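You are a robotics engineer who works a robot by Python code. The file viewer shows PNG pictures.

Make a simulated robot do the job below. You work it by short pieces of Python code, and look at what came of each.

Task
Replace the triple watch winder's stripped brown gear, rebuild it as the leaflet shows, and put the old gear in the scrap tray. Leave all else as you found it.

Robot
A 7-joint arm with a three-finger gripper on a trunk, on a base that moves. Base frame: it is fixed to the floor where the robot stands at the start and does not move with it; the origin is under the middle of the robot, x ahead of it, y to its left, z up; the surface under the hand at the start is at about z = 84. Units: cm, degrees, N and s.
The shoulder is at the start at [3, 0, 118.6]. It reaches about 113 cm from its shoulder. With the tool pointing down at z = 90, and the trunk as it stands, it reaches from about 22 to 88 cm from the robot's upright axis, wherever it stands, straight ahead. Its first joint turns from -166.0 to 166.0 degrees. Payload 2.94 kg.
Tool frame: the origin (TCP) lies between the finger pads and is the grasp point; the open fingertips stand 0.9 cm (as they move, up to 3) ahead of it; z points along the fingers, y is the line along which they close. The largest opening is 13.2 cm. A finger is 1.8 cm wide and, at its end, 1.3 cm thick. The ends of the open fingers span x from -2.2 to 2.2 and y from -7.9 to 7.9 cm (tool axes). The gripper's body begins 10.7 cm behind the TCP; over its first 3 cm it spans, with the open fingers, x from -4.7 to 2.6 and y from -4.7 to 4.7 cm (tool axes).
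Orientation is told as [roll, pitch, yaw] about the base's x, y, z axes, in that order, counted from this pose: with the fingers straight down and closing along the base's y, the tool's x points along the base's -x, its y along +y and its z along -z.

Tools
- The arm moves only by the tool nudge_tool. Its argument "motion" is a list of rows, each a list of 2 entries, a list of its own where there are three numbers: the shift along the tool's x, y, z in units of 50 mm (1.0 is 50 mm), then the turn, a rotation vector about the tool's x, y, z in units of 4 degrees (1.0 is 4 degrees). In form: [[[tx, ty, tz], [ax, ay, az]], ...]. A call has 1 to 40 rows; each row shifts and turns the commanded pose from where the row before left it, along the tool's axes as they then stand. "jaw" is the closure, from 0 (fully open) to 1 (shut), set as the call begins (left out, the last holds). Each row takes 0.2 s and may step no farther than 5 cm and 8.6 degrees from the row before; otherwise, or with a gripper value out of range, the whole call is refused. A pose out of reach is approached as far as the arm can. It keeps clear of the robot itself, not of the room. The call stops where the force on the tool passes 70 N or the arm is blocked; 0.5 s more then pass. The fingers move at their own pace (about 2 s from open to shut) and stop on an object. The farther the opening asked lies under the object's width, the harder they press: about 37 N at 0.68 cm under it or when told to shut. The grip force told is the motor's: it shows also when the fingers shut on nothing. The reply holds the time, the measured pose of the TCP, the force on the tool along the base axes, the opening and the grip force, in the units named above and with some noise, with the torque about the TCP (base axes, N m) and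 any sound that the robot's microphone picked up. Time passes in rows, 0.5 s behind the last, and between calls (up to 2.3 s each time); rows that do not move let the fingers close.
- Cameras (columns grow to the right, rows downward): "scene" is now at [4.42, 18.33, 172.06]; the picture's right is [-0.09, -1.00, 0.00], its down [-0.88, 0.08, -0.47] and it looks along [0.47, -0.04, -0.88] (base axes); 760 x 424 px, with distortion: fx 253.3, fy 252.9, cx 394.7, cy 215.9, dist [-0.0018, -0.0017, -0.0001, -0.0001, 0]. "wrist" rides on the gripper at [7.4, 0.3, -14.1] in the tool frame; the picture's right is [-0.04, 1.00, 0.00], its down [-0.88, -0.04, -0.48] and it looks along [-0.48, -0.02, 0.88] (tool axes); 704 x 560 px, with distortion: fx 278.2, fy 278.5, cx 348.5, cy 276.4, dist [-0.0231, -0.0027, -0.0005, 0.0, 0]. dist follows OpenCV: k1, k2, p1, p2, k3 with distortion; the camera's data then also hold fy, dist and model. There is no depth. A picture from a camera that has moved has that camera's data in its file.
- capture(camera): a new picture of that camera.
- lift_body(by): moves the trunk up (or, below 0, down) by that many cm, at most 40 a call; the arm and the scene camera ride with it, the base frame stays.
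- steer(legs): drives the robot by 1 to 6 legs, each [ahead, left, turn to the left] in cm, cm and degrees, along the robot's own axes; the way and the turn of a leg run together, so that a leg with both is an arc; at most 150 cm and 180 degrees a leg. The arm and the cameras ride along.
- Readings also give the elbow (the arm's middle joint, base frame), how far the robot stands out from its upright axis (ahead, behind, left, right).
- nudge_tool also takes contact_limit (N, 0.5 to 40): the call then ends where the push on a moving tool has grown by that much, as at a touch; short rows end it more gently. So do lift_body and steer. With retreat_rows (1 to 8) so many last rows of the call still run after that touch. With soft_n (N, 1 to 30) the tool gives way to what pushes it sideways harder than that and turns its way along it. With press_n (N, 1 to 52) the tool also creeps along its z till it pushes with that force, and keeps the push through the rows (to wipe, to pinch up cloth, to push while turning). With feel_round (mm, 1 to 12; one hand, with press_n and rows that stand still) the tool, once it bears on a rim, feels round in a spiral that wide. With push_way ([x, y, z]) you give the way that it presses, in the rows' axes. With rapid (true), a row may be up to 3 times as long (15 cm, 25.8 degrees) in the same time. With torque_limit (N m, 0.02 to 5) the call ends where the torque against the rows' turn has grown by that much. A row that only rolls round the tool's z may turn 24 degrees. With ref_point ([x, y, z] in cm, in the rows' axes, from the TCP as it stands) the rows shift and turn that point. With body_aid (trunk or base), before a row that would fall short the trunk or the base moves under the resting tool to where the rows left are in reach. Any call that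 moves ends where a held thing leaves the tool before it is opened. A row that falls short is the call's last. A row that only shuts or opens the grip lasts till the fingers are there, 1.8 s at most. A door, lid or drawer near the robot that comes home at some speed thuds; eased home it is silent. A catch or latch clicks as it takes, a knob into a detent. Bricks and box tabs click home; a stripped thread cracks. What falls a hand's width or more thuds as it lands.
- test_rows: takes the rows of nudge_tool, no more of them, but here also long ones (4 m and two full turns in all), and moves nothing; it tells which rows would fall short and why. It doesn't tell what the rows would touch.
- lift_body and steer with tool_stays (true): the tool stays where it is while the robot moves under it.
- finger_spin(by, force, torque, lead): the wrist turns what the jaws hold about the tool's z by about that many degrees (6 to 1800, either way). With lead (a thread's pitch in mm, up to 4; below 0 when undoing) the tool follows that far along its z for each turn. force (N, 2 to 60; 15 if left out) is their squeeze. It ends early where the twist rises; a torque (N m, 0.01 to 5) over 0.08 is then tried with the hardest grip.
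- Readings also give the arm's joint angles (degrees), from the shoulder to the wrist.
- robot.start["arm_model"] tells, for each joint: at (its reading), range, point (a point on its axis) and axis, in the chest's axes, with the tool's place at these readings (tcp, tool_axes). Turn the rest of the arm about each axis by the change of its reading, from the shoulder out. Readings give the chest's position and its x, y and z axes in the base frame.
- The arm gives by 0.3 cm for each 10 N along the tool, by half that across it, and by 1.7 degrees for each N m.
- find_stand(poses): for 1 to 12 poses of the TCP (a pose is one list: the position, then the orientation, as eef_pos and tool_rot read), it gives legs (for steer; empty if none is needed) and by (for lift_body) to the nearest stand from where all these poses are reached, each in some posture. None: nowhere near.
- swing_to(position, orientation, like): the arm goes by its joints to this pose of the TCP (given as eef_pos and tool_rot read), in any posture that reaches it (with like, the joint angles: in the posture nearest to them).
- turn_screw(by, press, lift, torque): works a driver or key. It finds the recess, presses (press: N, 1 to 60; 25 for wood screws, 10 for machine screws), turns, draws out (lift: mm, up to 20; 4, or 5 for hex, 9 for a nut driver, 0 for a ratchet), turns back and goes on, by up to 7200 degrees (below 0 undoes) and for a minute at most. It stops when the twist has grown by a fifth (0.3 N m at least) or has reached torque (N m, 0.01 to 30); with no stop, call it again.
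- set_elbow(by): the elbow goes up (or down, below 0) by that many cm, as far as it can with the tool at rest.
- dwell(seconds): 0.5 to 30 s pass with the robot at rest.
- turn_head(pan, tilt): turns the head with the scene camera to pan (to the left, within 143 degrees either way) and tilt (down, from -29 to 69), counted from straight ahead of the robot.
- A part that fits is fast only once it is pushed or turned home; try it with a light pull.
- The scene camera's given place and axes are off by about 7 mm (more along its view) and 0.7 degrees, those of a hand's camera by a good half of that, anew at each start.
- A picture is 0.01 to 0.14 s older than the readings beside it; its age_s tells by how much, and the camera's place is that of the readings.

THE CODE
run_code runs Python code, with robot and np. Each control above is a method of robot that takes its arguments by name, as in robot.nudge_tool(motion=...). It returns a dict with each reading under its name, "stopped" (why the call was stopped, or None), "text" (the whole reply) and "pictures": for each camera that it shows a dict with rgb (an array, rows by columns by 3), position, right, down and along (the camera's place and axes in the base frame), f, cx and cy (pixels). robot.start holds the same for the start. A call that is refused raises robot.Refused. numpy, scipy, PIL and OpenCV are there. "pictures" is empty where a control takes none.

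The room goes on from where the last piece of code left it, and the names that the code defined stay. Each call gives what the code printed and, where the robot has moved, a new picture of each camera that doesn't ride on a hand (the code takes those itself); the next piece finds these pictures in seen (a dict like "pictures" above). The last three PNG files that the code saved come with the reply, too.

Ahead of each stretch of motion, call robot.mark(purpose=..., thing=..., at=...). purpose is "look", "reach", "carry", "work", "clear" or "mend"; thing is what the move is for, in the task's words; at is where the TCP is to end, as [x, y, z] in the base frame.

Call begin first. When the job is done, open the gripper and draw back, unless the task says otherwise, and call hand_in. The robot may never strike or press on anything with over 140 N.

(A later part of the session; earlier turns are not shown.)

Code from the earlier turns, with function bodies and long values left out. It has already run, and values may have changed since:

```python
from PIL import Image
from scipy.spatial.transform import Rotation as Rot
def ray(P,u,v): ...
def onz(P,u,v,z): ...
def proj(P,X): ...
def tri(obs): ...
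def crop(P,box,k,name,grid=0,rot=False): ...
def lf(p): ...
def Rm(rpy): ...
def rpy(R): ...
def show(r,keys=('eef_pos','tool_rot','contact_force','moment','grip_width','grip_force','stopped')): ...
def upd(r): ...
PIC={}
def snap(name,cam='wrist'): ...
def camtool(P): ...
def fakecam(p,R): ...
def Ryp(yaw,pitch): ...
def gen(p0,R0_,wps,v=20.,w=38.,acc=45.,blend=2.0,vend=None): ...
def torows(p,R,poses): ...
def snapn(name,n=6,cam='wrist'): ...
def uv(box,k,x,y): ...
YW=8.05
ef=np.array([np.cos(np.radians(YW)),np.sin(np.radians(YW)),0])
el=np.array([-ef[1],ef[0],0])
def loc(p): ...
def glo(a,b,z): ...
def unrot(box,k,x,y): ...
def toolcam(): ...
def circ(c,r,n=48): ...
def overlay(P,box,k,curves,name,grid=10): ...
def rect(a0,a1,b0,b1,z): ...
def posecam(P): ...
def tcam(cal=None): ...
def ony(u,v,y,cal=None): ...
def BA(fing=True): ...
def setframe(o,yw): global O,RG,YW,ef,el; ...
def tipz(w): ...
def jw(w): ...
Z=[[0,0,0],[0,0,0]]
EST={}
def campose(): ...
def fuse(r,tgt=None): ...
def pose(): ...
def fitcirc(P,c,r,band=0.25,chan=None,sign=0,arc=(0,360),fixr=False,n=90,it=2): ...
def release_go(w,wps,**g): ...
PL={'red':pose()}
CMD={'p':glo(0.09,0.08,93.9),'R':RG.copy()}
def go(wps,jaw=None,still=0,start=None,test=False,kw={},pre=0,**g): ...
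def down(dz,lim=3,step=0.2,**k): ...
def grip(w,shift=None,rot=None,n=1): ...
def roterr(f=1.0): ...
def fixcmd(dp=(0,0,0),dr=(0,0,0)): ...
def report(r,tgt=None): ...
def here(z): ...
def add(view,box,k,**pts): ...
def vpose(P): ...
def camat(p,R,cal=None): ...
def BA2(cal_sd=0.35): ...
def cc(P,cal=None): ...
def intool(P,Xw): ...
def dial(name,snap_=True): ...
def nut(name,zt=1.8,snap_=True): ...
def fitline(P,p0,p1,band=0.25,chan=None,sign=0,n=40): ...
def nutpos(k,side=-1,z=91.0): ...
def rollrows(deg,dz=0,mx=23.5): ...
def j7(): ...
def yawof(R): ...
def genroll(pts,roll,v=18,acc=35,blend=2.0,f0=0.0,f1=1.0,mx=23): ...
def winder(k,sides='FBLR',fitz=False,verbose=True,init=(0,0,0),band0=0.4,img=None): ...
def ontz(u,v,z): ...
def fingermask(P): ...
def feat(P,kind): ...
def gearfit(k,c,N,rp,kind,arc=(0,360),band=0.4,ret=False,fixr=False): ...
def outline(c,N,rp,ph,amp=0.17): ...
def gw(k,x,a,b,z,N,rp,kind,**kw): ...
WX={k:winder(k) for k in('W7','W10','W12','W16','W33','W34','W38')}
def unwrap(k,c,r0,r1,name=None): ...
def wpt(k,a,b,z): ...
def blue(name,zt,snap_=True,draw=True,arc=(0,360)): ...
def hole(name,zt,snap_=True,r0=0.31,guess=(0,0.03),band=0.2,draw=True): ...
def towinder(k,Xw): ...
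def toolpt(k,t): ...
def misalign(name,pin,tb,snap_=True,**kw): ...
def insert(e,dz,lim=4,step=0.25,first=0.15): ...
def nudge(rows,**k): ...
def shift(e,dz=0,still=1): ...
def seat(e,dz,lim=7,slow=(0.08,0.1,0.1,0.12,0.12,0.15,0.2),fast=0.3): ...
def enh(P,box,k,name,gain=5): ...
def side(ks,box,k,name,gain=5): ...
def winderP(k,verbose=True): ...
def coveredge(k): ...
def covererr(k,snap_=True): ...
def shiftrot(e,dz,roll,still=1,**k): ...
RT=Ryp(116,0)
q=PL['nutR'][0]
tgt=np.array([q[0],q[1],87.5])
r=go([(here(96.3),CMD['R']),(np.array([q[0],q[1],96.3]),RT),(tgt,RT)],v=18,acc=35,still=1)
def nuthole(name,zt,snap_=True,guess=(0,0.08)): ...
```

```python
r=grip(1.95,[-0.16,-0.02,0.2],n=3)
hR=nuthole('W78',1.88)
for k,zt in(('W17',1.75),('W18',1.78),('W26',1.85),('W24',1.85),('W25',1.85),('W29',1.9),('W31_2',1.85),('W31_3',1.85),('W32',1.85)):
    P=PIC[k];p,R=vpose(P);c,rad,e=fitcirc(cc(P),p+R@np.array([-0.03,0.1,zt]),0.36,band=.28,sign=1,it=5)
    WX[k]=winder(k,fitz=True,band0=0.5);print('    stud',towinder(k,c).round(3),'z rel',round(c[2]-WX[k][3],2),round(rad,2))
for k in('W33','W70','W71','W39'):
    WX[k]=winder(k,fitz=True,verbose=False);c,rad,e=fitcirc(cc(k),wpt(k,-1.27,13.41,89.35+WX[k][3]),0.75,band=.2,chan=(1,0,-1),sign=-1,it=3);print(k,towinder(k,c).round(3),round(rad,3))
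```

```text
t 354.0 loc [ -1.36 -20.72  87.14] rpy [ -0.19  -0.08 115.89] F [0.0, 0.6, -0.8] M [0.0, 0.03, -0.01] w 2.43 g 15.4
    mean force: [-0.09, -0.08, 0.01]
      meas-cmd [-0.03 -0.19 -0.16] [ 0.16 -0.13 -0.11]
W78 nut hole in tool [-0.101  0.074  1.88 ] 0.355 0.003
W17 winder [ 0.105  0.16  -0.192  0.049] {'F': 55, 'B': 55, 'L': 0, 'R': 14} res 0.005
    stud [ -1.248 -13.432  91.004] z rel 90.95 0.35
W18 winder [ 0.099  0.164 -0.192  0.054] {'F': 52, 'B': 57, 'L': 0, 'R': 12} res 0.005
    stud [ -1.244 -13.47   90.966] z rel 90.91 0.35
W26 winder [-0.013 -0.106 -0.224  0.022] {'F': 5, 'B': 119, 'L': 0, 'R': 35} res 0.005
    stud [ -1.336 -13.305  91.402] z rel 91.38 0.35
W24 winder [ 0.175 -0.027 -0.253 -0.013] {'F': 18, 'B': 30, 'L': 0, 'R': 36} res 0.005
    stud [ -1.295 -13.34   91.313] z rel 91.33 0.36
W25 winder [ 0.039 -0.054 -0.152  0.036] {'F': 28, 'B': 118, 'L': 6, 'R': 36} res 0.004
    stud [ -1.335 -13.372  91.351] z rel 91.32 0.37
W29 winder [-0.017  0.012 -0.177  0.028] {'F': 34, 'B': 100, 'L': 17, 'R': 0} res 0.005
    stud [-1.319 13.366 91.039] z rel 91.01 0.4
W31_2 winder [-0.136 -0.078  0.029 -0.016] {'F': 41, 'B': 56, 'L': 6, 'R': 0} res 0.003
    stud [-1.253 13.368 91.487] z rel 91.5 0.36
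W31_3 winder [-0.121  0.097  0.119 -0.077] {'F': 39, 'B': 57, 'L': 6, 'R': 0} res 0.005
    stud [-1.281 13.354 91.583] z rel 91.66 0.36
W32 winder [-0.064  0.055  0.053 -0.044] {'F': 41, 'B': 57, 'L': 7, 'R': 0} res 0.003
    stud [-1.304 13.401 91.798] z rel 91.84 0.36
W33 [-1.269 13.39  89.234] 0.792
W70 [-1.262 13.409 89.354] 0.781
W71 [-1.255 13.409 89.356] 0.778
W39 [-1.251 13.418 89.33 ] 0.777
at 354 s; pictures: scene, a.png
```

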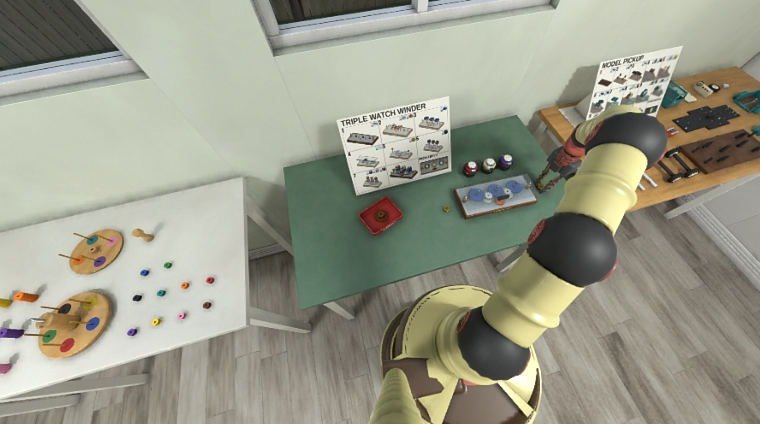

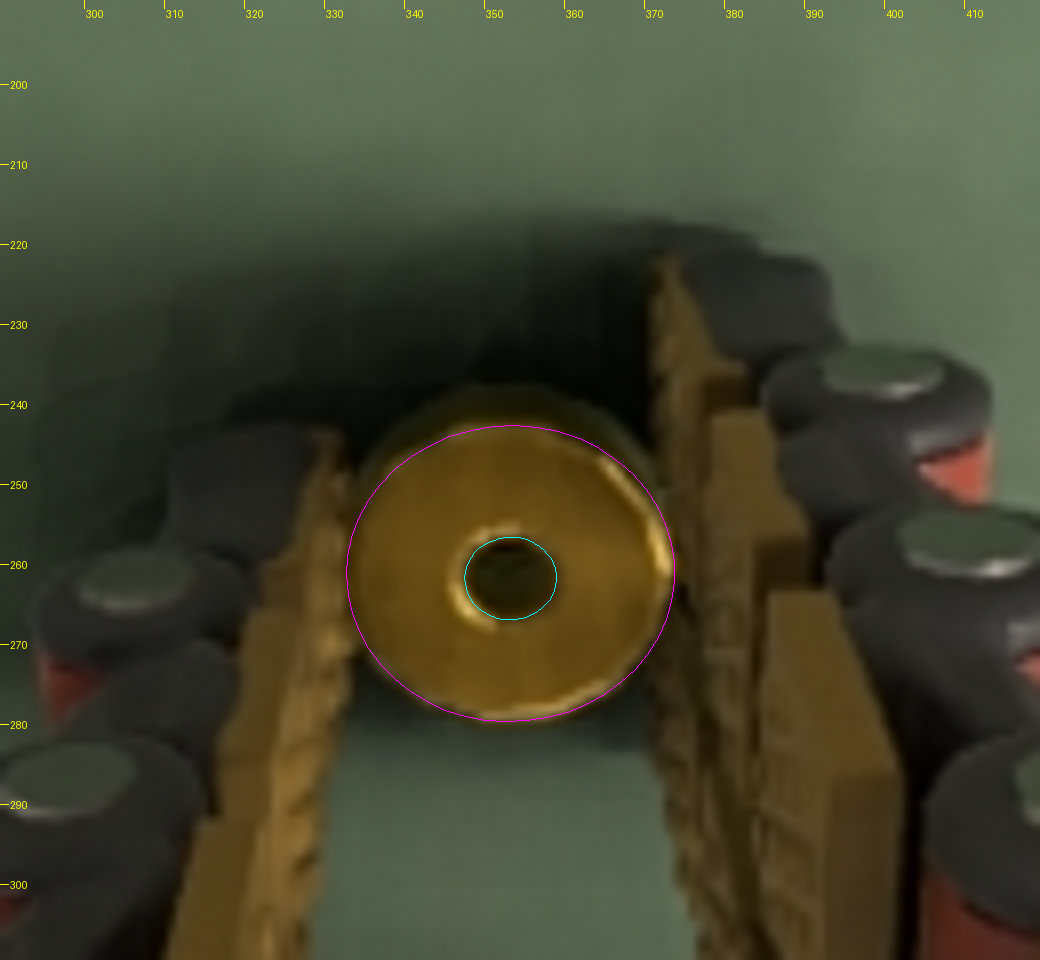

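```python
hR=nuthole('W78',1.85,False)
fixcmd((-0.03,-0.1,-0.08),(0.12,-0.12,-0.1))
RT=Ryp(119,0)
def tcpfor(ab,z,R,t): d=R@np.array([t[0],t[1],0]);return glo(ab[0],ab[1],z)-d
STUD={'R':(-1.32,-13.33),'L':(-1.28,13.37)}
tgt=tcpfor(STUD['R'],94.1,RT,hR)
robot.mark(purpose='carry',thing='right brass thumb nut',at=(tgt-[0,0,0.9]).tolist())
r=go([(here(95.3),CMD['R']),(tgt+[0,0,1.8],RT),(tgt,RT)],v=14,acc=28,blend=1.2,still=2);print(r['joint angles'])
h=nuthole('W79',1.85)
e=misalign('W79',STUD['R'],[hR[0],hR[1],3.03],False,fitz=True)
```

```text
W78 nut hole in tool [-0.087  0.074  1.85 ] 0.354 0.003
t 356.6 loc [ -0.99 -13.23  94.03] rpy [ -0.04  -0.27 118.97] F [0.4, -0.2, -0.3] M [0.0, 0.01, -0.02] w 2.43 g 21.1
    mean force: [-0.02, -0.21, -0.55]
      meas-cmd [ 0.23  0.15 -0.07] [ 0.26  0.09 -0.03]
[36.7, 31.2, 28.0, 72.3, 0.4, 48.5, -155.8]
W79 nut hole in tool [-0.099  0.068  1.85 ] 0.344 0.007
W79 winder [-0.006  0.039 -0.057 -0.068] {'F': 8, 'B': 105, 'L': 0, 'R': 39} res 0.005
W79 mouth [ -1.072 -13.201  91.002] error [-0.248 -0.129]
at 357 s; pictures: scene, a.png
```

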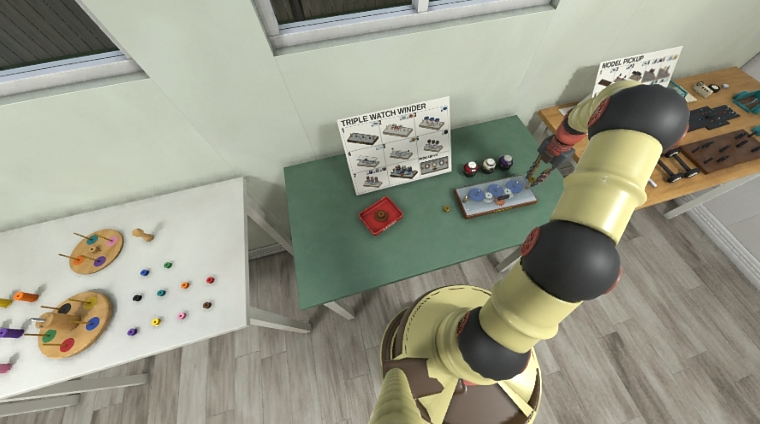

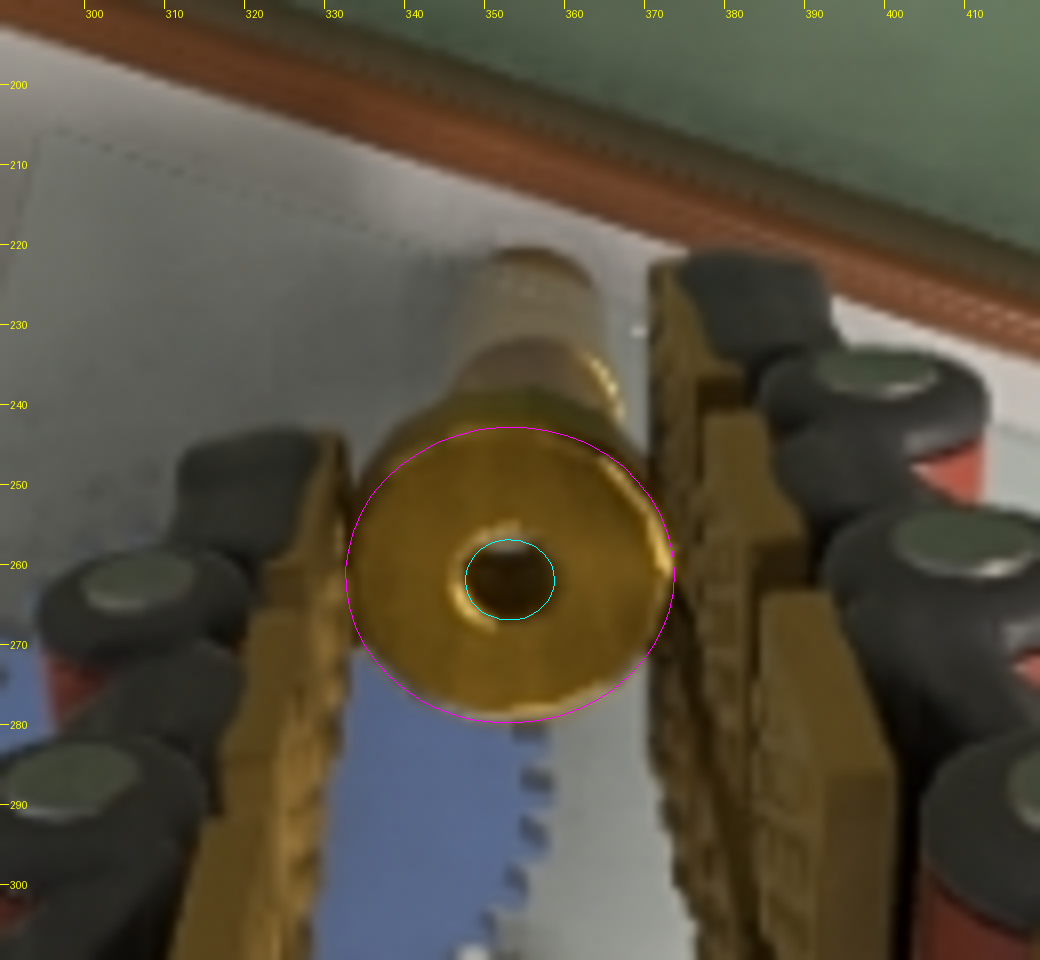

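```python
r=shift(0.8*e,-0.1)
e=misalign('W80',STUD['R'],[hR[0],hR[1],3.03],True,fitz=True)
if np.hypot(*e)<0.2:
    r=seat(0.6*e,CMD['p'][2]-92.6,lim=5,slow=(0.08,0.08,0.1,0.1,0.1,0.1,0.1),fast=0.12)
    h=nuthole('W81',1.85);e=misalign('W81',STUD['R'],[h[0],h[1],3.03],False,fitz=True)
```

```text
t 357.2 loc [ -1.22 -13.44  93.95] rpy [ -0.11  -0.26 118.96] F [0.5, 0.4, -0.9] M [0.0, -0.01, 0.01] w 2.43 g 20.7
      meas-cmd [ 0.19  0.05 -0.05] [ 0.28  0.03 -0.04]
W80 winder [-0.017 -0.015 -0.042 -0.002] {'F': 8, 'B': 108, 'L': 0, 'R': 35} res 0.006
W80 mouth [ -1.296 -13.355  90.925] error [-0.024  0.025]
t 359.3 loc [ -1.45 -13.57  93.74] rpy [ -0.06  -0.28 118.96] F [0.5, -0.3, 0.4] M [-0.02, -0.01, 0.01] w 2.43 g 21.1
    stopped in row 8: the force on the tool changed by as much as was asked; the commanded pose now lies on the row's line, as far along as the tool got
      meas-cmd [-0.02 -0.1   0.  ] [ 0.27  0.08 -0.04]
W81 nut hole in tool [-0.105  0.068  1.851] 0.343 0.008
W81 winder [-0.117 -0.038 -0.065  0.042] {'F': 4, 'B': 111, 'L': 0, 'R': 35} res 0.005
W81 mouth [ -1.419 -13.448  90.712] error [0.099 0.118]
at 359 s; pictures: scene, a.png
```

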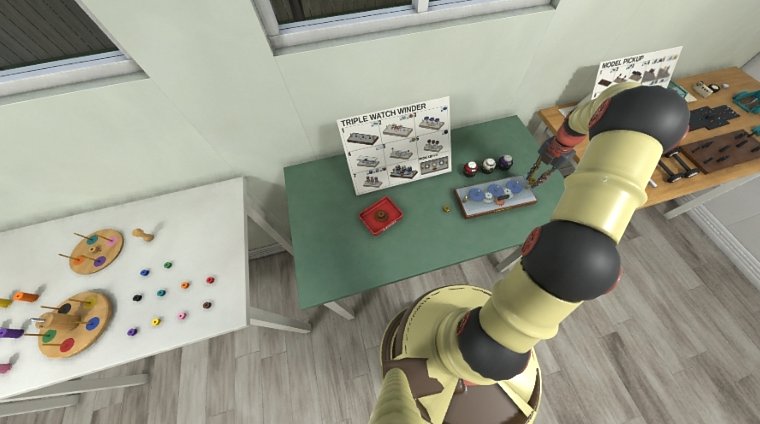

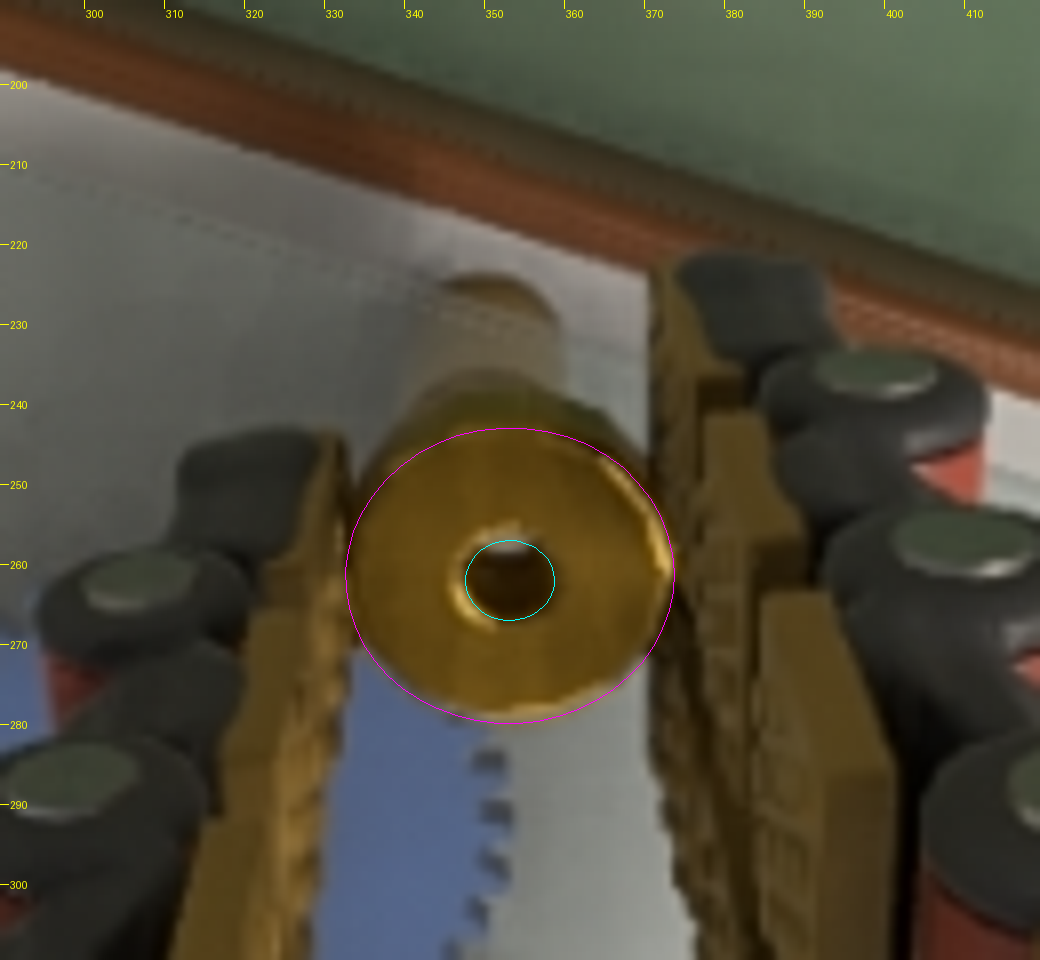

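```python
robot.mark(purpose='mend',thing='right brass thumb nut',at=here(93.2).tolist())
R=CMD['R']
rows=[[(R.T@(0.09*ef+0.10*el+np.array([0,0,0.03]))/5).tolist(),[0,0,0]],Z]+[[(R.T@np.array([0,0,-s])/5).tolist(),[0,0,0]] for s in [0.06,0.08]+[0.1]*9]
r=nudge(rows,contact_limit=5)
h=nuthole('W82',1.85);e=misalign('W82',STUD['R'],[h[0],h[1],3.03],False,fitz=True)
```

```text
t 361.6 loc [ -1.29 -13.32  93.29] rpy [ -0.08   0.13 119.03] F [-0.1, -1.0, 0.6] M [-0.01, -0.05, 0.01] w 2.43 g 21.6
    stopped in row 9: the force on the tool changed by as much as was asked; the commanded pose now lies on the row's line, as far along as the tool got
      meas-cmd [0.06 0.05 0.  ] [-0.07 -0.13  0.03]
W82 nut hole in tool [-0.081  0.075  1.85 ] 0.353 0.003
W82 winder [-0.061  0.092 -0.178  0.016] {'F': 7, 'B': 107, 'L': 0, 'R': 35} res 0.006
W82 mouth [ -1.278 -13.371  90.255] error [-0.042  0.041]
at 362 s; pictures: scene, a.png
```

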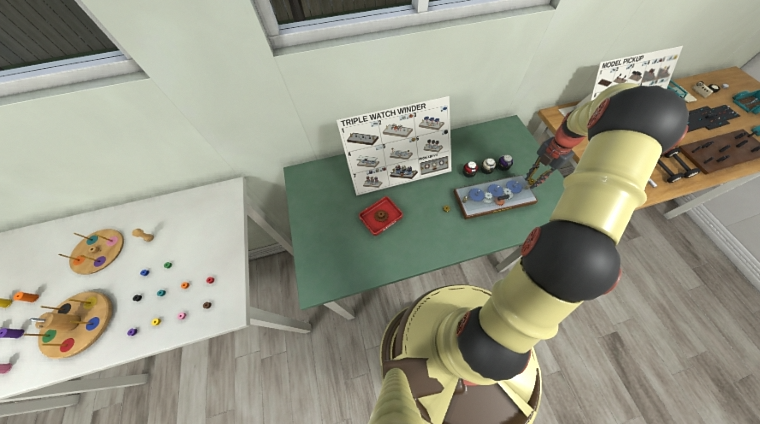

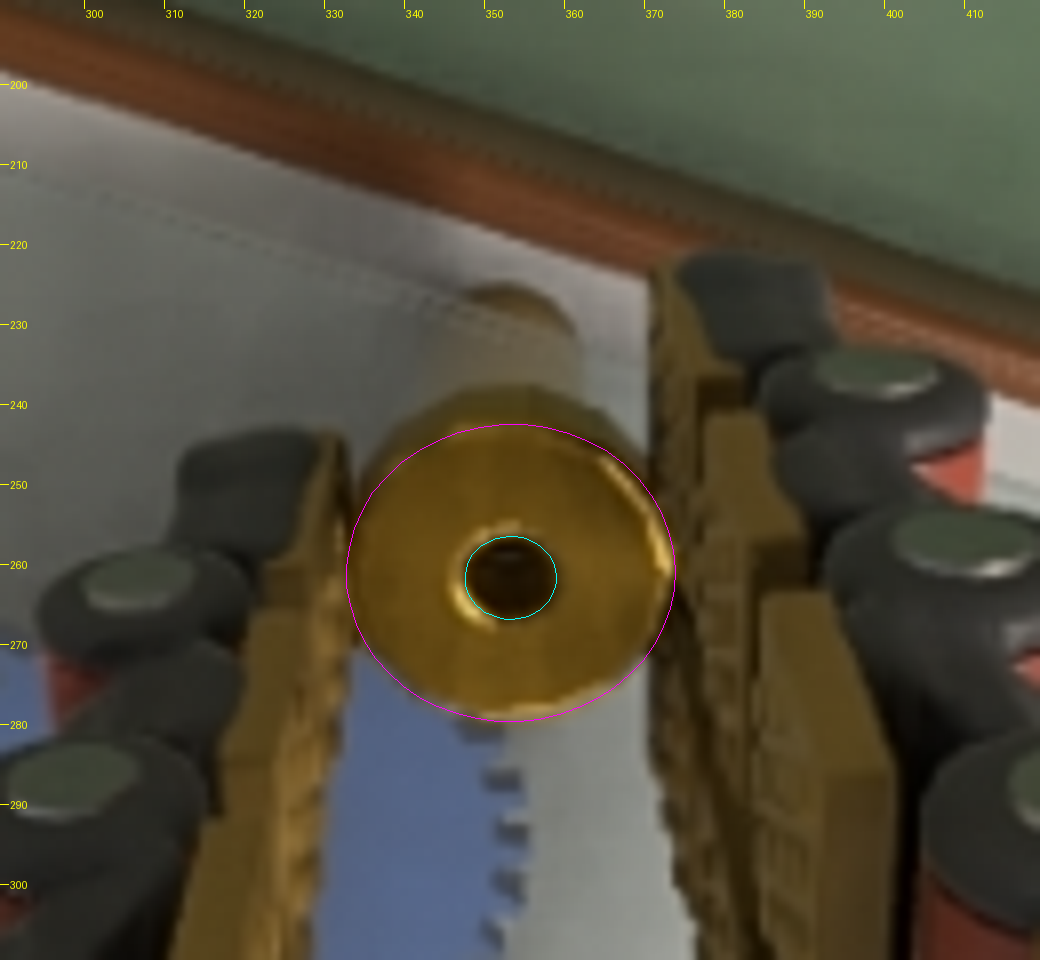

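```python
robot.mark(purpose='work',thing='right brass thumb nut',at=here(92.8).tolist())
def zrel(name):
    snapn(name,3);x=winder(name,fitz=True,verbose=False);WX[name]=x;p,R=vpose(PIC[name])
    c,rad,e=fitcirc(cc(name),p+R@np.array([-0.05,0.08,1.85]),0.36,band=.28,sign=1,it=5);t=intool(PIC[name],c)
    print('   ',name,'tcp z rel',round(p[2]-x[3],3),'hole',t.round(3),'stud',towinder(name,c).round(2),'winder',x.round(2));return p[2]-x[3]
TIN={'R':0}
r=nudge([[[0,0,0.07/5],[0,0,0]]]+rollrows(158-j7(),-0.09),torque_limit=0.2);TIN['R']+=314
zrel('W83');print(r['joint angles'])
```

```text
t 365.2 loc [ -1.36 -13.34  93.14] rpy [ -0.19  -0.37 165.41] F [-2.4, 1.3, 3.5] M [-0.07, 0.04, 0.04] w 2.42 g 20.7
      meas-cmd [-0.01  0.04  0.02] [0.27 0.31 0.31]
    W83 tcp z rel 93.139 hole [-0.137  0.041  1.851] stud [ -1.29 -13.37  91.29] winder [-0.17  0.05 -0.21  0.  ]
[36.8, 31.8, 28.2, 72.2, 0.2, 47.9, 157.8]
at 365 s; pictures: scene
```

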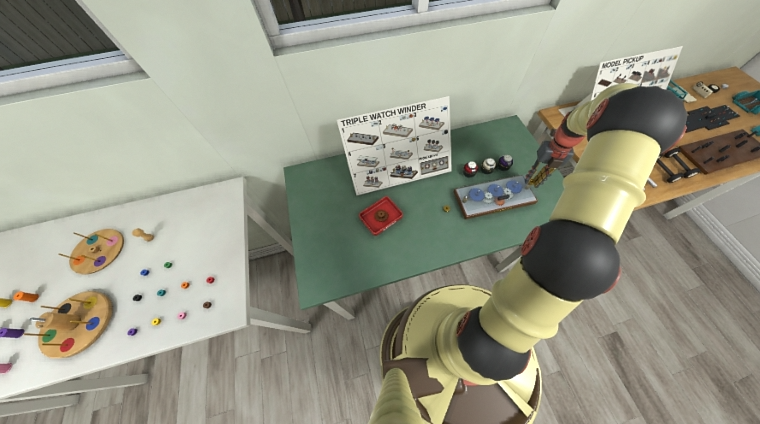

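```python
def nutz(k,side):
    x=winder(k,fitz=True,verbose=False,band0=0.5);WX[k]=x;P=cc(k);p,R=vpose(PIC[k])
    c,rad,e=fitcirc(P,p+R@np.array([-0.05,0.08,1.85]),0.36,band=.28,sign=1,it=5)
    o=towinder(k,P['position']);d=towinder(k,c)-o;ax=np.array([-1.27,13.40*side])
    s=(ax-o[:2])@d[:2]/(d[:2]@d[:2]);z=o[2]+s*d[2]-x[3]
    print('   ',k,'nut top',round(z,3),'miss',round(np.linalg.norm(o[:2]+s*d[:2]-ax),3),'tcp rel',round(p[2]-x[3],2),'yaw',round(yawof(R)));return z
for k in('W16','W17','W18','W23','W24','W25','W26','W82','W83'): nutz(k,-1)
r=nudge([Z]+rollrows(-158-j7()),jaw=jw(3.5))
snapn('W84',4);nutz('W84',-1)
```

```text
W16 nut top 94.169 miss 0.115 tcp rel 96.5 yaw -82
    W17 nut top 91.023 miss 0.022 tcp rel 92.71 yaw -82
    W18 nut top 91.058 miss 0.026 tcp rel 92.69 yaw -82
    W23 nut top 91.194 miss 0.002 tcp rel 92.71 yaw 98
    W24 nut top 91.452 miss 0.014 tcp rel 93.17 yaw 108
    W25 nut top 91.463 miss 0.0 tcp rel 93.17 yaw 165
    W26 nut top 91.616 miss 0.025 tcp rel 93.23 yaw 121
    W82 nut top 91.487 miss 0.002 tcp rel 93.27 yaw 119
    W83 nut top 91.355 miss 0.021 tcp rel 93.14 yaw 165
t 369.7 loc [ -1.36 -13.19  92.94] rpy [  0.17  -0.33 121.43] F [0.8, 0.3, 0.1] M [0.01, 0.02, 0.02] w 3.53 g 0.2
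      meas-cmd [-0.01  0.19 -0.19] [0.2  0.31 0.53]
    W84 nut top 91.395 miss 0.001 tcp rel 92.99 yaw 121
at 370 s; pictures: scene
```

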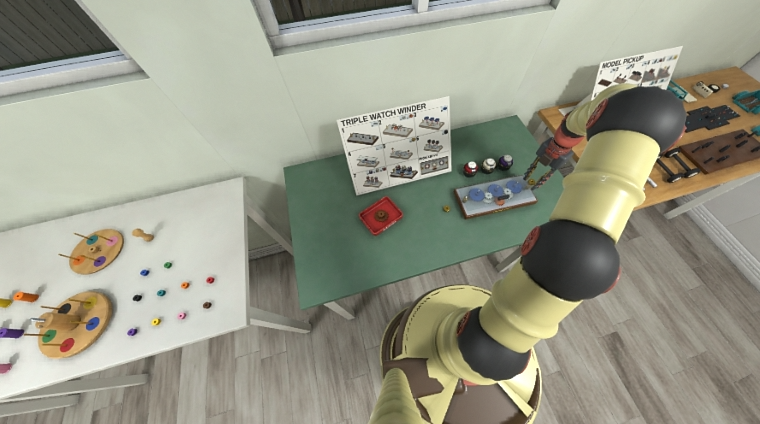

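```python
def stroke_in(side,name,lift=0.0,back=True):
    r=nudge([[[0,0,-lift/5],[0,0,0]],Z,Z,Z] if lift else [Z],jaw=jw(1.95)) if False else None
    pre=[[[0,0,-lift/5],[0,0,0]],Z,Z,Z] if lift else [Z]
    r=nudge(pre+rollrows(158-j7(),-0.088),jaw=jw(1.95),torque_limit=0.2)
    if r['stopped'] is not None: return False
    if back:
        r=nudge([Z]+rollrows(-158-j7()),jaw=jw(3.5));snapn(name,3);nutz(name,side)
    return True
fixcmd((0,0.08,-0.08),(0.2,0.25,0.3))
ok=stroke_in(-1,'W85',0.17)
if ok: ok=stroke_in(-1,'W86')
if ok: ok=stroke_in(-1,'W87')
```

```text
t 373.9 loc [ -1.31 -13.42  93.09] rpy [ -0.1   -0.13 164.93] F [-1.5, -2.0, 1.9] M [-0.02, 0.01, 0.01] w 2.46 g 21.4
      meas-cmd [ 0.04 -0.13 -0.03] [-0.07 -0.16 -0.27]
t 378.1 loc [ -1.4  -13.23  93.09] rpy [ -0.29  -0.19 121.77] F [0.4, 0.2, -0.8] M [-0.01, 0.02, 0.01] w 3.52 g 0.2
      meas-cmd [-0.06  0.06 -0.04] [ 0.12 -0.4   0.37]
    W85 nut top 91.32 miss 0.008 tcp rel 93.08 yaw 122
t 382.7 loc [ -1.36 -13.36  92.98] rpy [  0.12  -0.1  164.31] F [-0.3, -2.9, 1.1] M [-0.02, -0.1, -0.01] w 2.4 g 20.0
      meas-cmd [-0.02 -0.07 -0.06] [-0.29 -0.13 -0.19]
t 386.8 loc [ -1.28 -13.34  92.86] rpy [ -0.1   -0.26 121.86] F [-1.2, -0.1, -1.2] M [0.03, 0.03, -0.03] w 3.58 g 0.0
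      meas-cmd [ 0.07 -0.05 -0.18] [ 0.07 -0.2   0.26]
    W86 nut top 91.219 miss 0.003 tcp rel 92.8 yaw 122
t 391.2 loc [ -1.43 -13.4   92.7 ] rpy [  0.03  -0.24 164.54] F [-3.4, -2.7, 0.3] M [-0.04, 0.02, 0.0] w 2.45 g 20.0
      meas-cmd [-0.09 -0.1  -0.25] [-0.17 -0.01 -0.36]
t 396.4 loc [ -1.31 -13.28  92.89] rpy [  0.11  -0.22 122.07] F [0.3, 0.7, -0.1] M [0.0, 0.02, 0.01] w 3.5 g 0.1
      meas-cmd [ 0.04  0.02 -0.07] [-0.07 -0.04  0.27]
    W87 nut top 91.138 miss 0.002 tcp rel 92.83 yaw 122
at 396 s; pictures: scene
```

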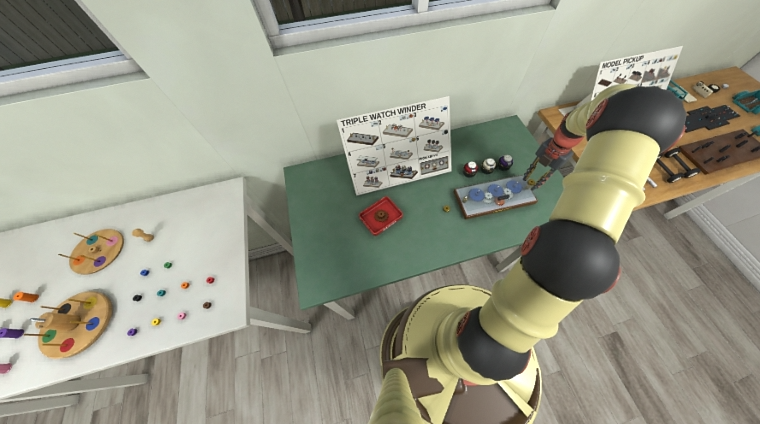

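```python
def laststroke(lim=0.18,fastdeg=120,lift=0.05):
    tot=158-j7();rows=[[[0,0,-lift/5],[0,0,0]],Z,Z,Z]
    rows+=[[[0,0,0.003/5],[0,0,fastdeg/8/4]]]*8;n=28;rows+=[[[0,0,0.001/5],[0,0,(tot-fastdeg)/n/4]]]*n
    j0=j7();r=nudge(rows,jaw=jw(1.85),torque_limit=lim);print('turned',round(j7()-j0,1));return r
r=laststroke()
snapn('W88',4);nutz('W88',-1)
```

```text
t 402.7 loc [ -1.38 -13.36  92.83] rpy [  0.1   -0.13 -84.  ] F [-0.5, -1.4, 0.0] M [-0.03, -0.06, -0.13] w 2.41 g 21.8
    stopped in row 25: the torque grew by the amount asked; the commanded pose is now the measured one
      meas-cmd [-0.04 -0.07 -0.14] [-0.31 -0.37  5.57]
turned 206.1
    W88 nut top 91.065 miss 0.025 tcp rel 92.84 yaw -84
at 403 s; pictures: scene
```

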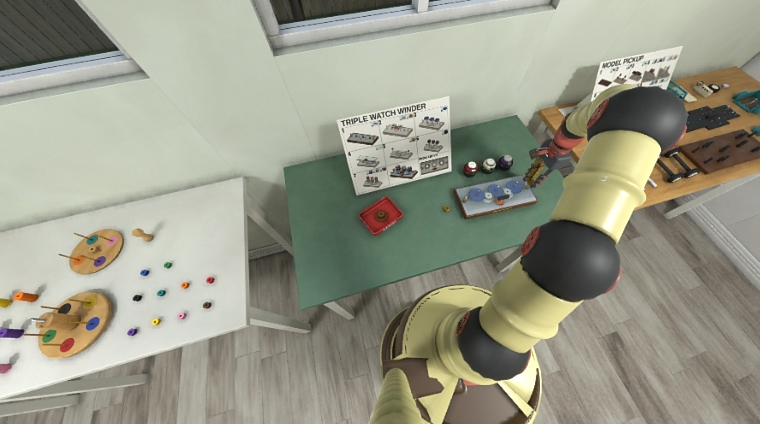

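```python
CMD['p'],_=pose();CMD['R']=Ryp(yawof(EST['R']),0)@np.eye(3);CMD['R']=EST['R'].copy()
r=nudge([[[0,0,0],[0,0,1.5/4]]]*3+[Z]*2)
print(r['moment'],r['joint angles'])
```

```text
t 403.7 loc [ -1.32 -13.32  92.82] rpy [  0.09  -0.23 -87.8 ] F [-2.6, -3.3, 0.2] M [-0.1, -0.05, 0.2] w 2.41 g 21.7
    mean force: [-1.24, -2.56, 0.02]
      meas-cmd [ 0.06  0.04 -0.01] [-0.11  0.02  0.7 ]
[-0.1, -0.05, 0.2] [36.7, 31.6, 28.5, 72.8, -0.1, 46.6, 51.3]
at 404 s; pictures: scene
```

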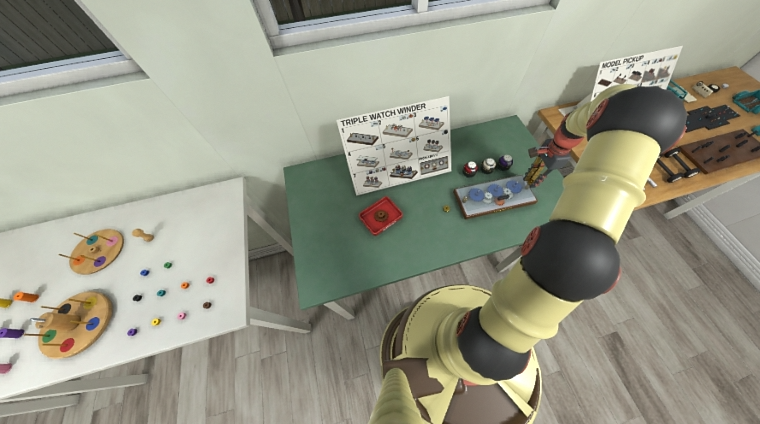

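```python
robot.mark(purpose='clear',thing='right brass thumb nut',at=here(96).tolist())
r=grip(4.0,[0,0,-0.1])
fixcmd(dr=(0,0,0.2))
q=PL['nutL'][0];tgt=np.array([q[0],q[1]-0.1,87.5])
robot.mark(purpose='reach',thing='left brass thumb nut',at=[q[0],q[1],87.25])
RT=Ryp(143,0)
# upright the hand in the first row, then travel with the roll
R1=Ryp(yawof(CMD['R']),0);first=torows(CMD['p'],CMD['R'],[(CMD['p']+[0,0,0.5],R1)]);save=(CMD['p'].copy(),CMD['R'].copy())
CMD['p'],CMD['R']=CMD['p']+[0,0,0.5],R1
rows=first+genroll([here(97),np.array([tgt[0],tgt[1],97]),tgt],yawof(R1)-143,f0=0.06,f1=0.92,mx=8.5)+[Z]
CMD['p'],CMD['R']=save;print(len(rows))
r=nudge(rows);print(r['joint angles'])
t=nuthole('W89',EST['p'][2]-85.38)
```

```text
t 404.7 loc [ -1.31 -13.28  92.81] rpy [ -0.04  -0.2  -88.36] F [-0.1, -0.1, -0.6] M [0.02, 0.01, 0.02] w 4.07 g 0.0
      meas-cmd [ 0.07  0.08 -0.12] [-0.08  0.15  0.13]
37
t 413.2 loc [-1.96 20.47 87.48] rpy [  0.19   0.12 143.15] F [-1.0, -0.3, 0.1] M [-0.01, -0.01, -0.01] w 4.07 g 0.0
      meas-cmd [-0.15 -0.05 -0.02] [-0.22  0.02  0.15]
[7.8, 13.4, 41.7, 98.1, -0.4, 26.5, -150.4]
W89 nut hole in tool [-0.229 -0.067  2.1  ] 0.357 0.005
at 413 s; pictures: scene, a.png
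```

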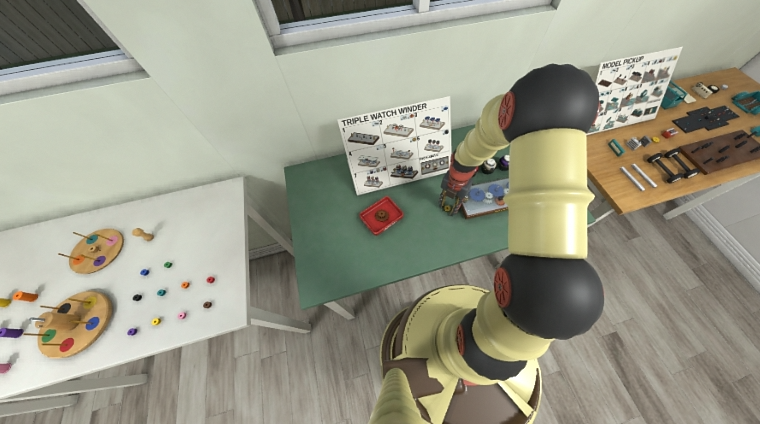

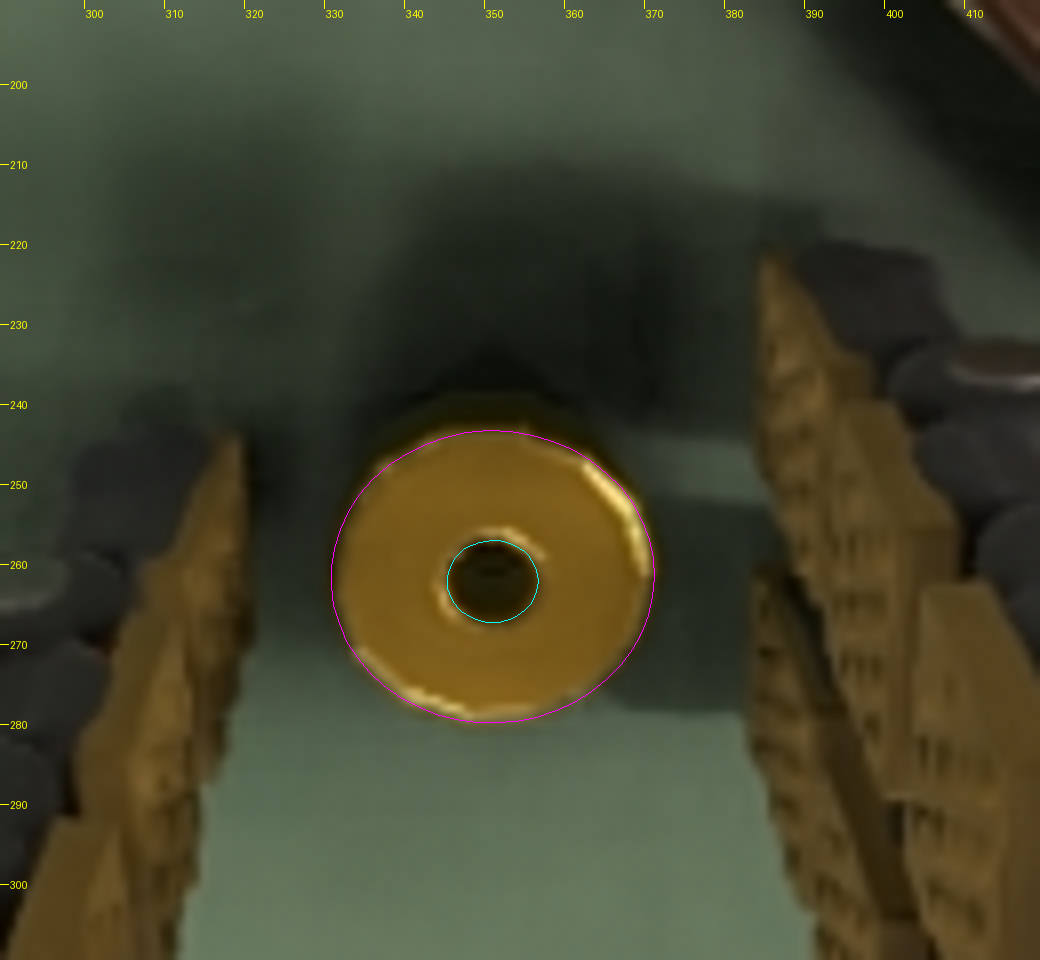

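```python
r=grip(1.95,[-0.12,-0.1,0.2],n=3)
hL=nuthole('W90',1.85)
xs=np.array([WX[k] for k in('W82','W83','W84','W85','W86','W87','W88')]);print(xs.round(2),xs.mean(0).round(3))
xm=xs.mean(0);setframe(glo(xm[0],xm[1],0)[:2],YW+xm[2]*0.6)
fixcmd((-0.05,0,0),(-0.1,0,0.1))
tgt=tcpfor(STUD['L'],94.15,RT,hL)
robot.mark(purpose='carry',thing='left brass thumb nut',at=(tgt-[0,0,0.9]).tolist())
r=go([(here(95.3),RT),(tgt+[0,0,1.8],RT),(tgt,RT)],v=12,acc=20,blend=1.2,still=2);print(r['joint angles'])
h=nuthole('W91',1.85)
e=misalign('W91',STUD['L'],[hL[0],hL[1],3.03],False,fitz=True)
```

```text
t 414.7 loc [-1.86 20.7  87.27] rpy [  0.18  -0.07 143.15] F [-0.3, -0.1, 0.3] M [0.01, -0.05, 0.02] w 2.44 g 20.9
    mean force: [-0.01, 0.22, 0.17]
      meas-cmd [-0.03  0.02 -0.03] [-0.1   0.16  0.15]
W90 nut hole in tool [-0.182  0.09   1.85 ] 0.363 0.005
[[-0.06  0.09 -0.18  0.02]
 [-0.17  0.05 -0.21  0.  ]
 [-0.18  0.16 -0.14 -0.05]
 [-0.09  0.11 -0.17  0.  ]
 [-0.06 -0.   -0.19  0.06]
 [-0.11 -0.01 -0.28  0.05]
 [-0.1   0.03 -0.08 -0.01]] [-0.111  0.061 -0.18   0.011]
t 417.4 loc [-1.04 13.2  94.15] rpy [  0.19   0.   143.17] F [-0.6, -0.4, -0.7] M [0.0, 0.01, -0.03] w 2.44 g 20.6
    mean force: [-0.17, 0.12, -0.37]
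      meas-cmd [ 0.05 -0.11  0.  ] [-0.15  0.11  0.17]
[15.4, 11.4, 36.7, 95.9, -0.1, 35.8, -158.3]
W91 nut hole in tool [-0.187  0.09   1.85 ] 0.36 0.007
W91 winder [-0.056  0.043  0.075 -0.011] {'F': 40, 'B': 59, 'L': 6, 'R': 0} res 0.003
W91 mouth [-1.165 13.214 91.124] error [-0.115  0.156]
at 417 s; pictures: scene, a.png
```

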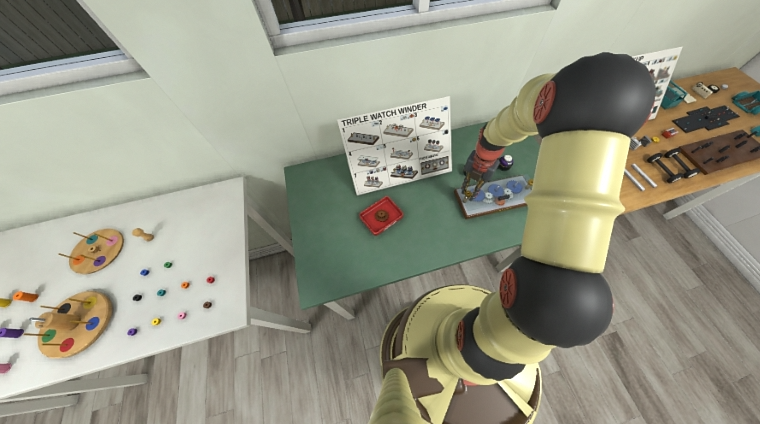

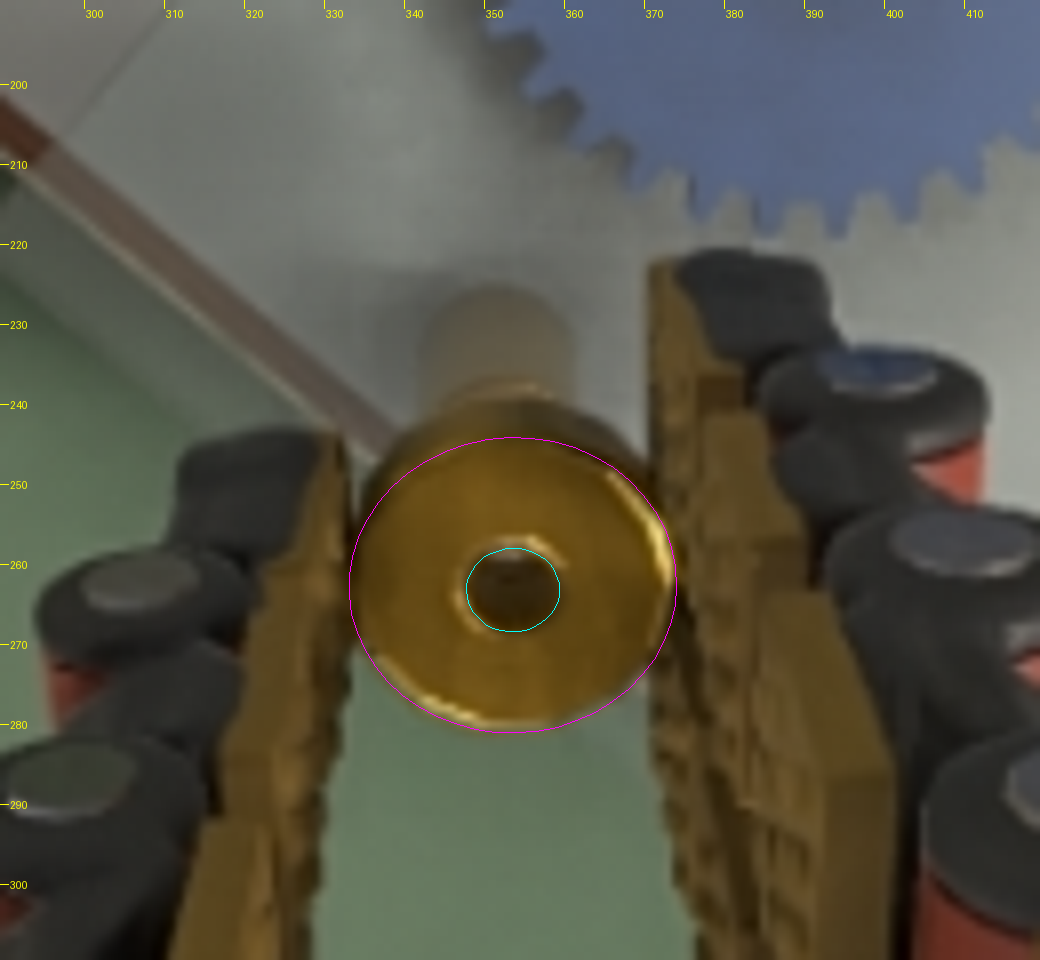

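```python
r=seat([-0.08,0.10],CMD['p'][2]-92.7,lim=5,slow=(0.06,0.07,0.08,0.1,0.1,0.1,0.1),fast=0.12)
h=nuthole('W92',1.85);e=misalign('W92',STUD['L'],[h[0],h[1],3.03],False,fitz=True);nutz('W92',1)
for k in('W29','W30','W31_0','W31_1','W31_2','W31_3'): nutz(k,1)
```

```text
t 420.2 loc [-1.13 13.34 93.3 ] rpy [  0.13  -0.07 143.08] F [0.1, 0.9, -0.8] M [-0.03, -0.04, 0.02] w 2.44 g 21.3
    stopped in row 12: the force on the tool changed by as much as was asked; the commanded pose now lies on the row's line, as far along as the tool got
      meas-cmd [ 0.04 -0.07  0.  ] [-0.06  0.14  0.08]
W92 nut hole in tool [-0.177  0.085  1.85 ] 0.361 0.005
W92 winder [-0.045  0.013  0.031 -0.021] {'F': 41, 'B': 57, 'L': 6, 'R': 0} res 0.004
W92 mouth [-1.272 13.39  90.273] error [-0.008 -0.02 ]
    W92 nut top 91.459 miss 0.006 tcp rel 93.32 yaw 143
    W29 nut top 91.118 miss 0.031 tcp rel 92.91 yaw -171
    W30 nut top 91.115 miss 0.034 tcp rel 92.73 yaw -168
    W31_0 nut top 91.248 miss 0.008 tcp rel 93.02 yaw 144
    W31_1 nut top 91.333 miss 0.005 tcp rel 93.18 yaw 144
    W31_2 nut top 91.431 miss 0.011 tcp rel 93.35 yaw 144
    W31_3 nut top 91.609 miss 0.04 tcp rel 93.51 yaw 144
at 420 s; pictures: scene, a.png
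```

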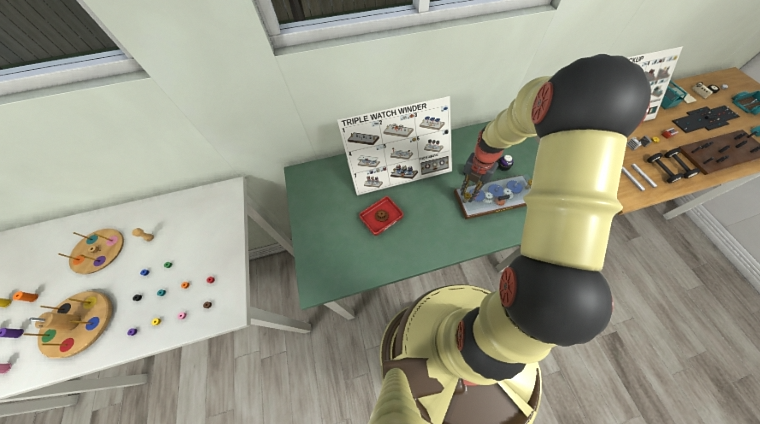

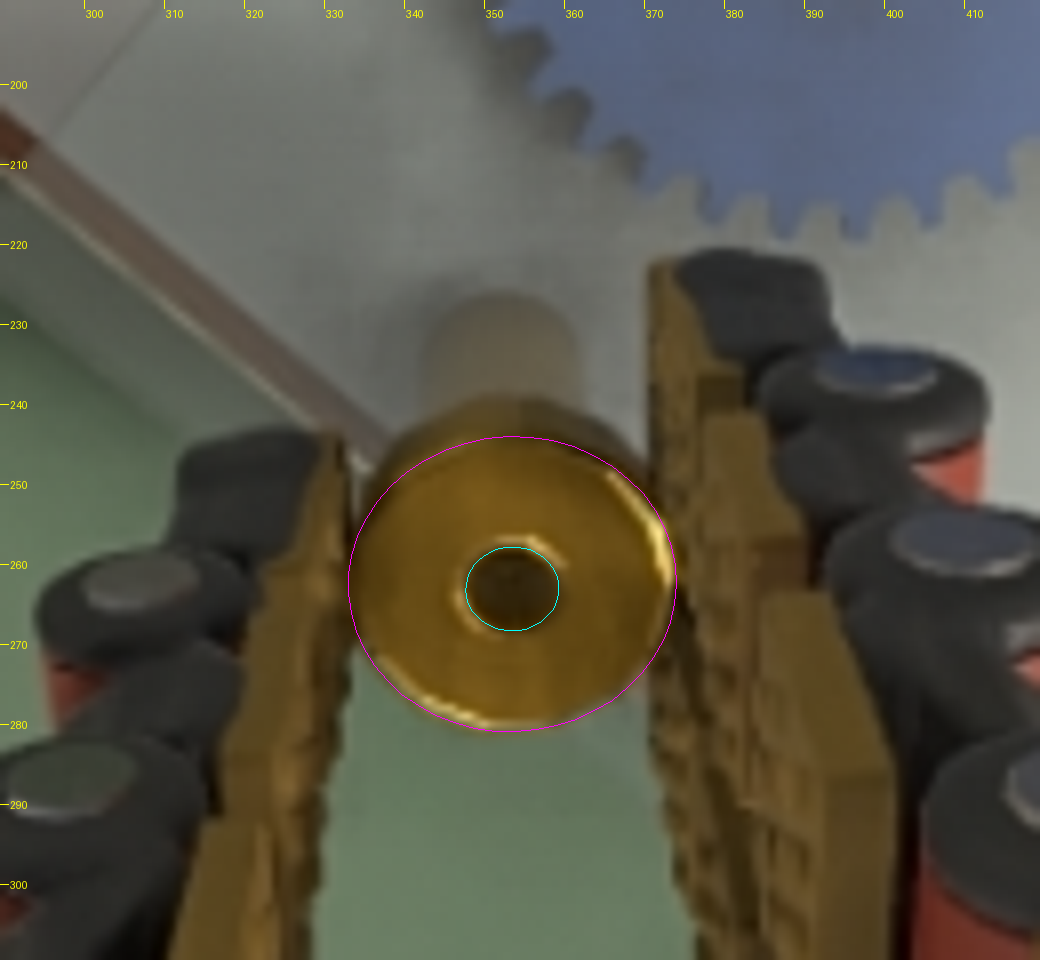

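```python
robot.mark(purpose='work',thing='left brass thumb nut',at=here(92.8).tolist())
cax=np.array([-0.13,0.04,0])
rows=[[[0,0,0.08/5],[0,0,0]]]
for t_,a_ in rollrows(158-j7(),-0.09):
    Rz=Rot.from_euler('z',a_[2]*4,degrees=True).as_matrix();rows.append([((cax-Rz@cax)/5+np.array(t_)).tolist(),a_])
r=nudge(rows,torque_limit=0.2)
assert r['stopped'] is None
r=nudge([Z,[(np.array([cax[0]+0.02,0,-0.04])/5).tolist(),[0,0,0]]]+rollrows(-158-j7()),jaw=jw(3.5))
snapn('W93',4);nutz('W93',1);nuthole('W93',1.85,False)
```

```text
t 423.8 loc [-1.19 13.38 93.17] rpy [   0.15   -0.03 -173.58] F [-2.7, -0.4, 2.6] M [0.0, 0.08, 0.03] w 2.44 g 21.2
      meas-cmd [-0.03 -0.12  0.03] [-0.15  0.01 -0.38]
t 428.4 loc [-1.29 13.45 93.12] rpy [ -0.1    0.34 143.54] F [-0.6, -0.7, 0.2] M [0.0, -0.03, 0.0] w 3.55 g 0.1
      meas-cmd [-0.03 -0.06 -0.05] [-0.12 -0.34  0.24]
    W93 nut top 91.386 miss 0.007 tcp rel 93.2 yaw 144
W93 nut hole in tool [-0.035  0.083  1.85 ] 0.362 0.002
at 428 s; pictures: scene, a.png
```

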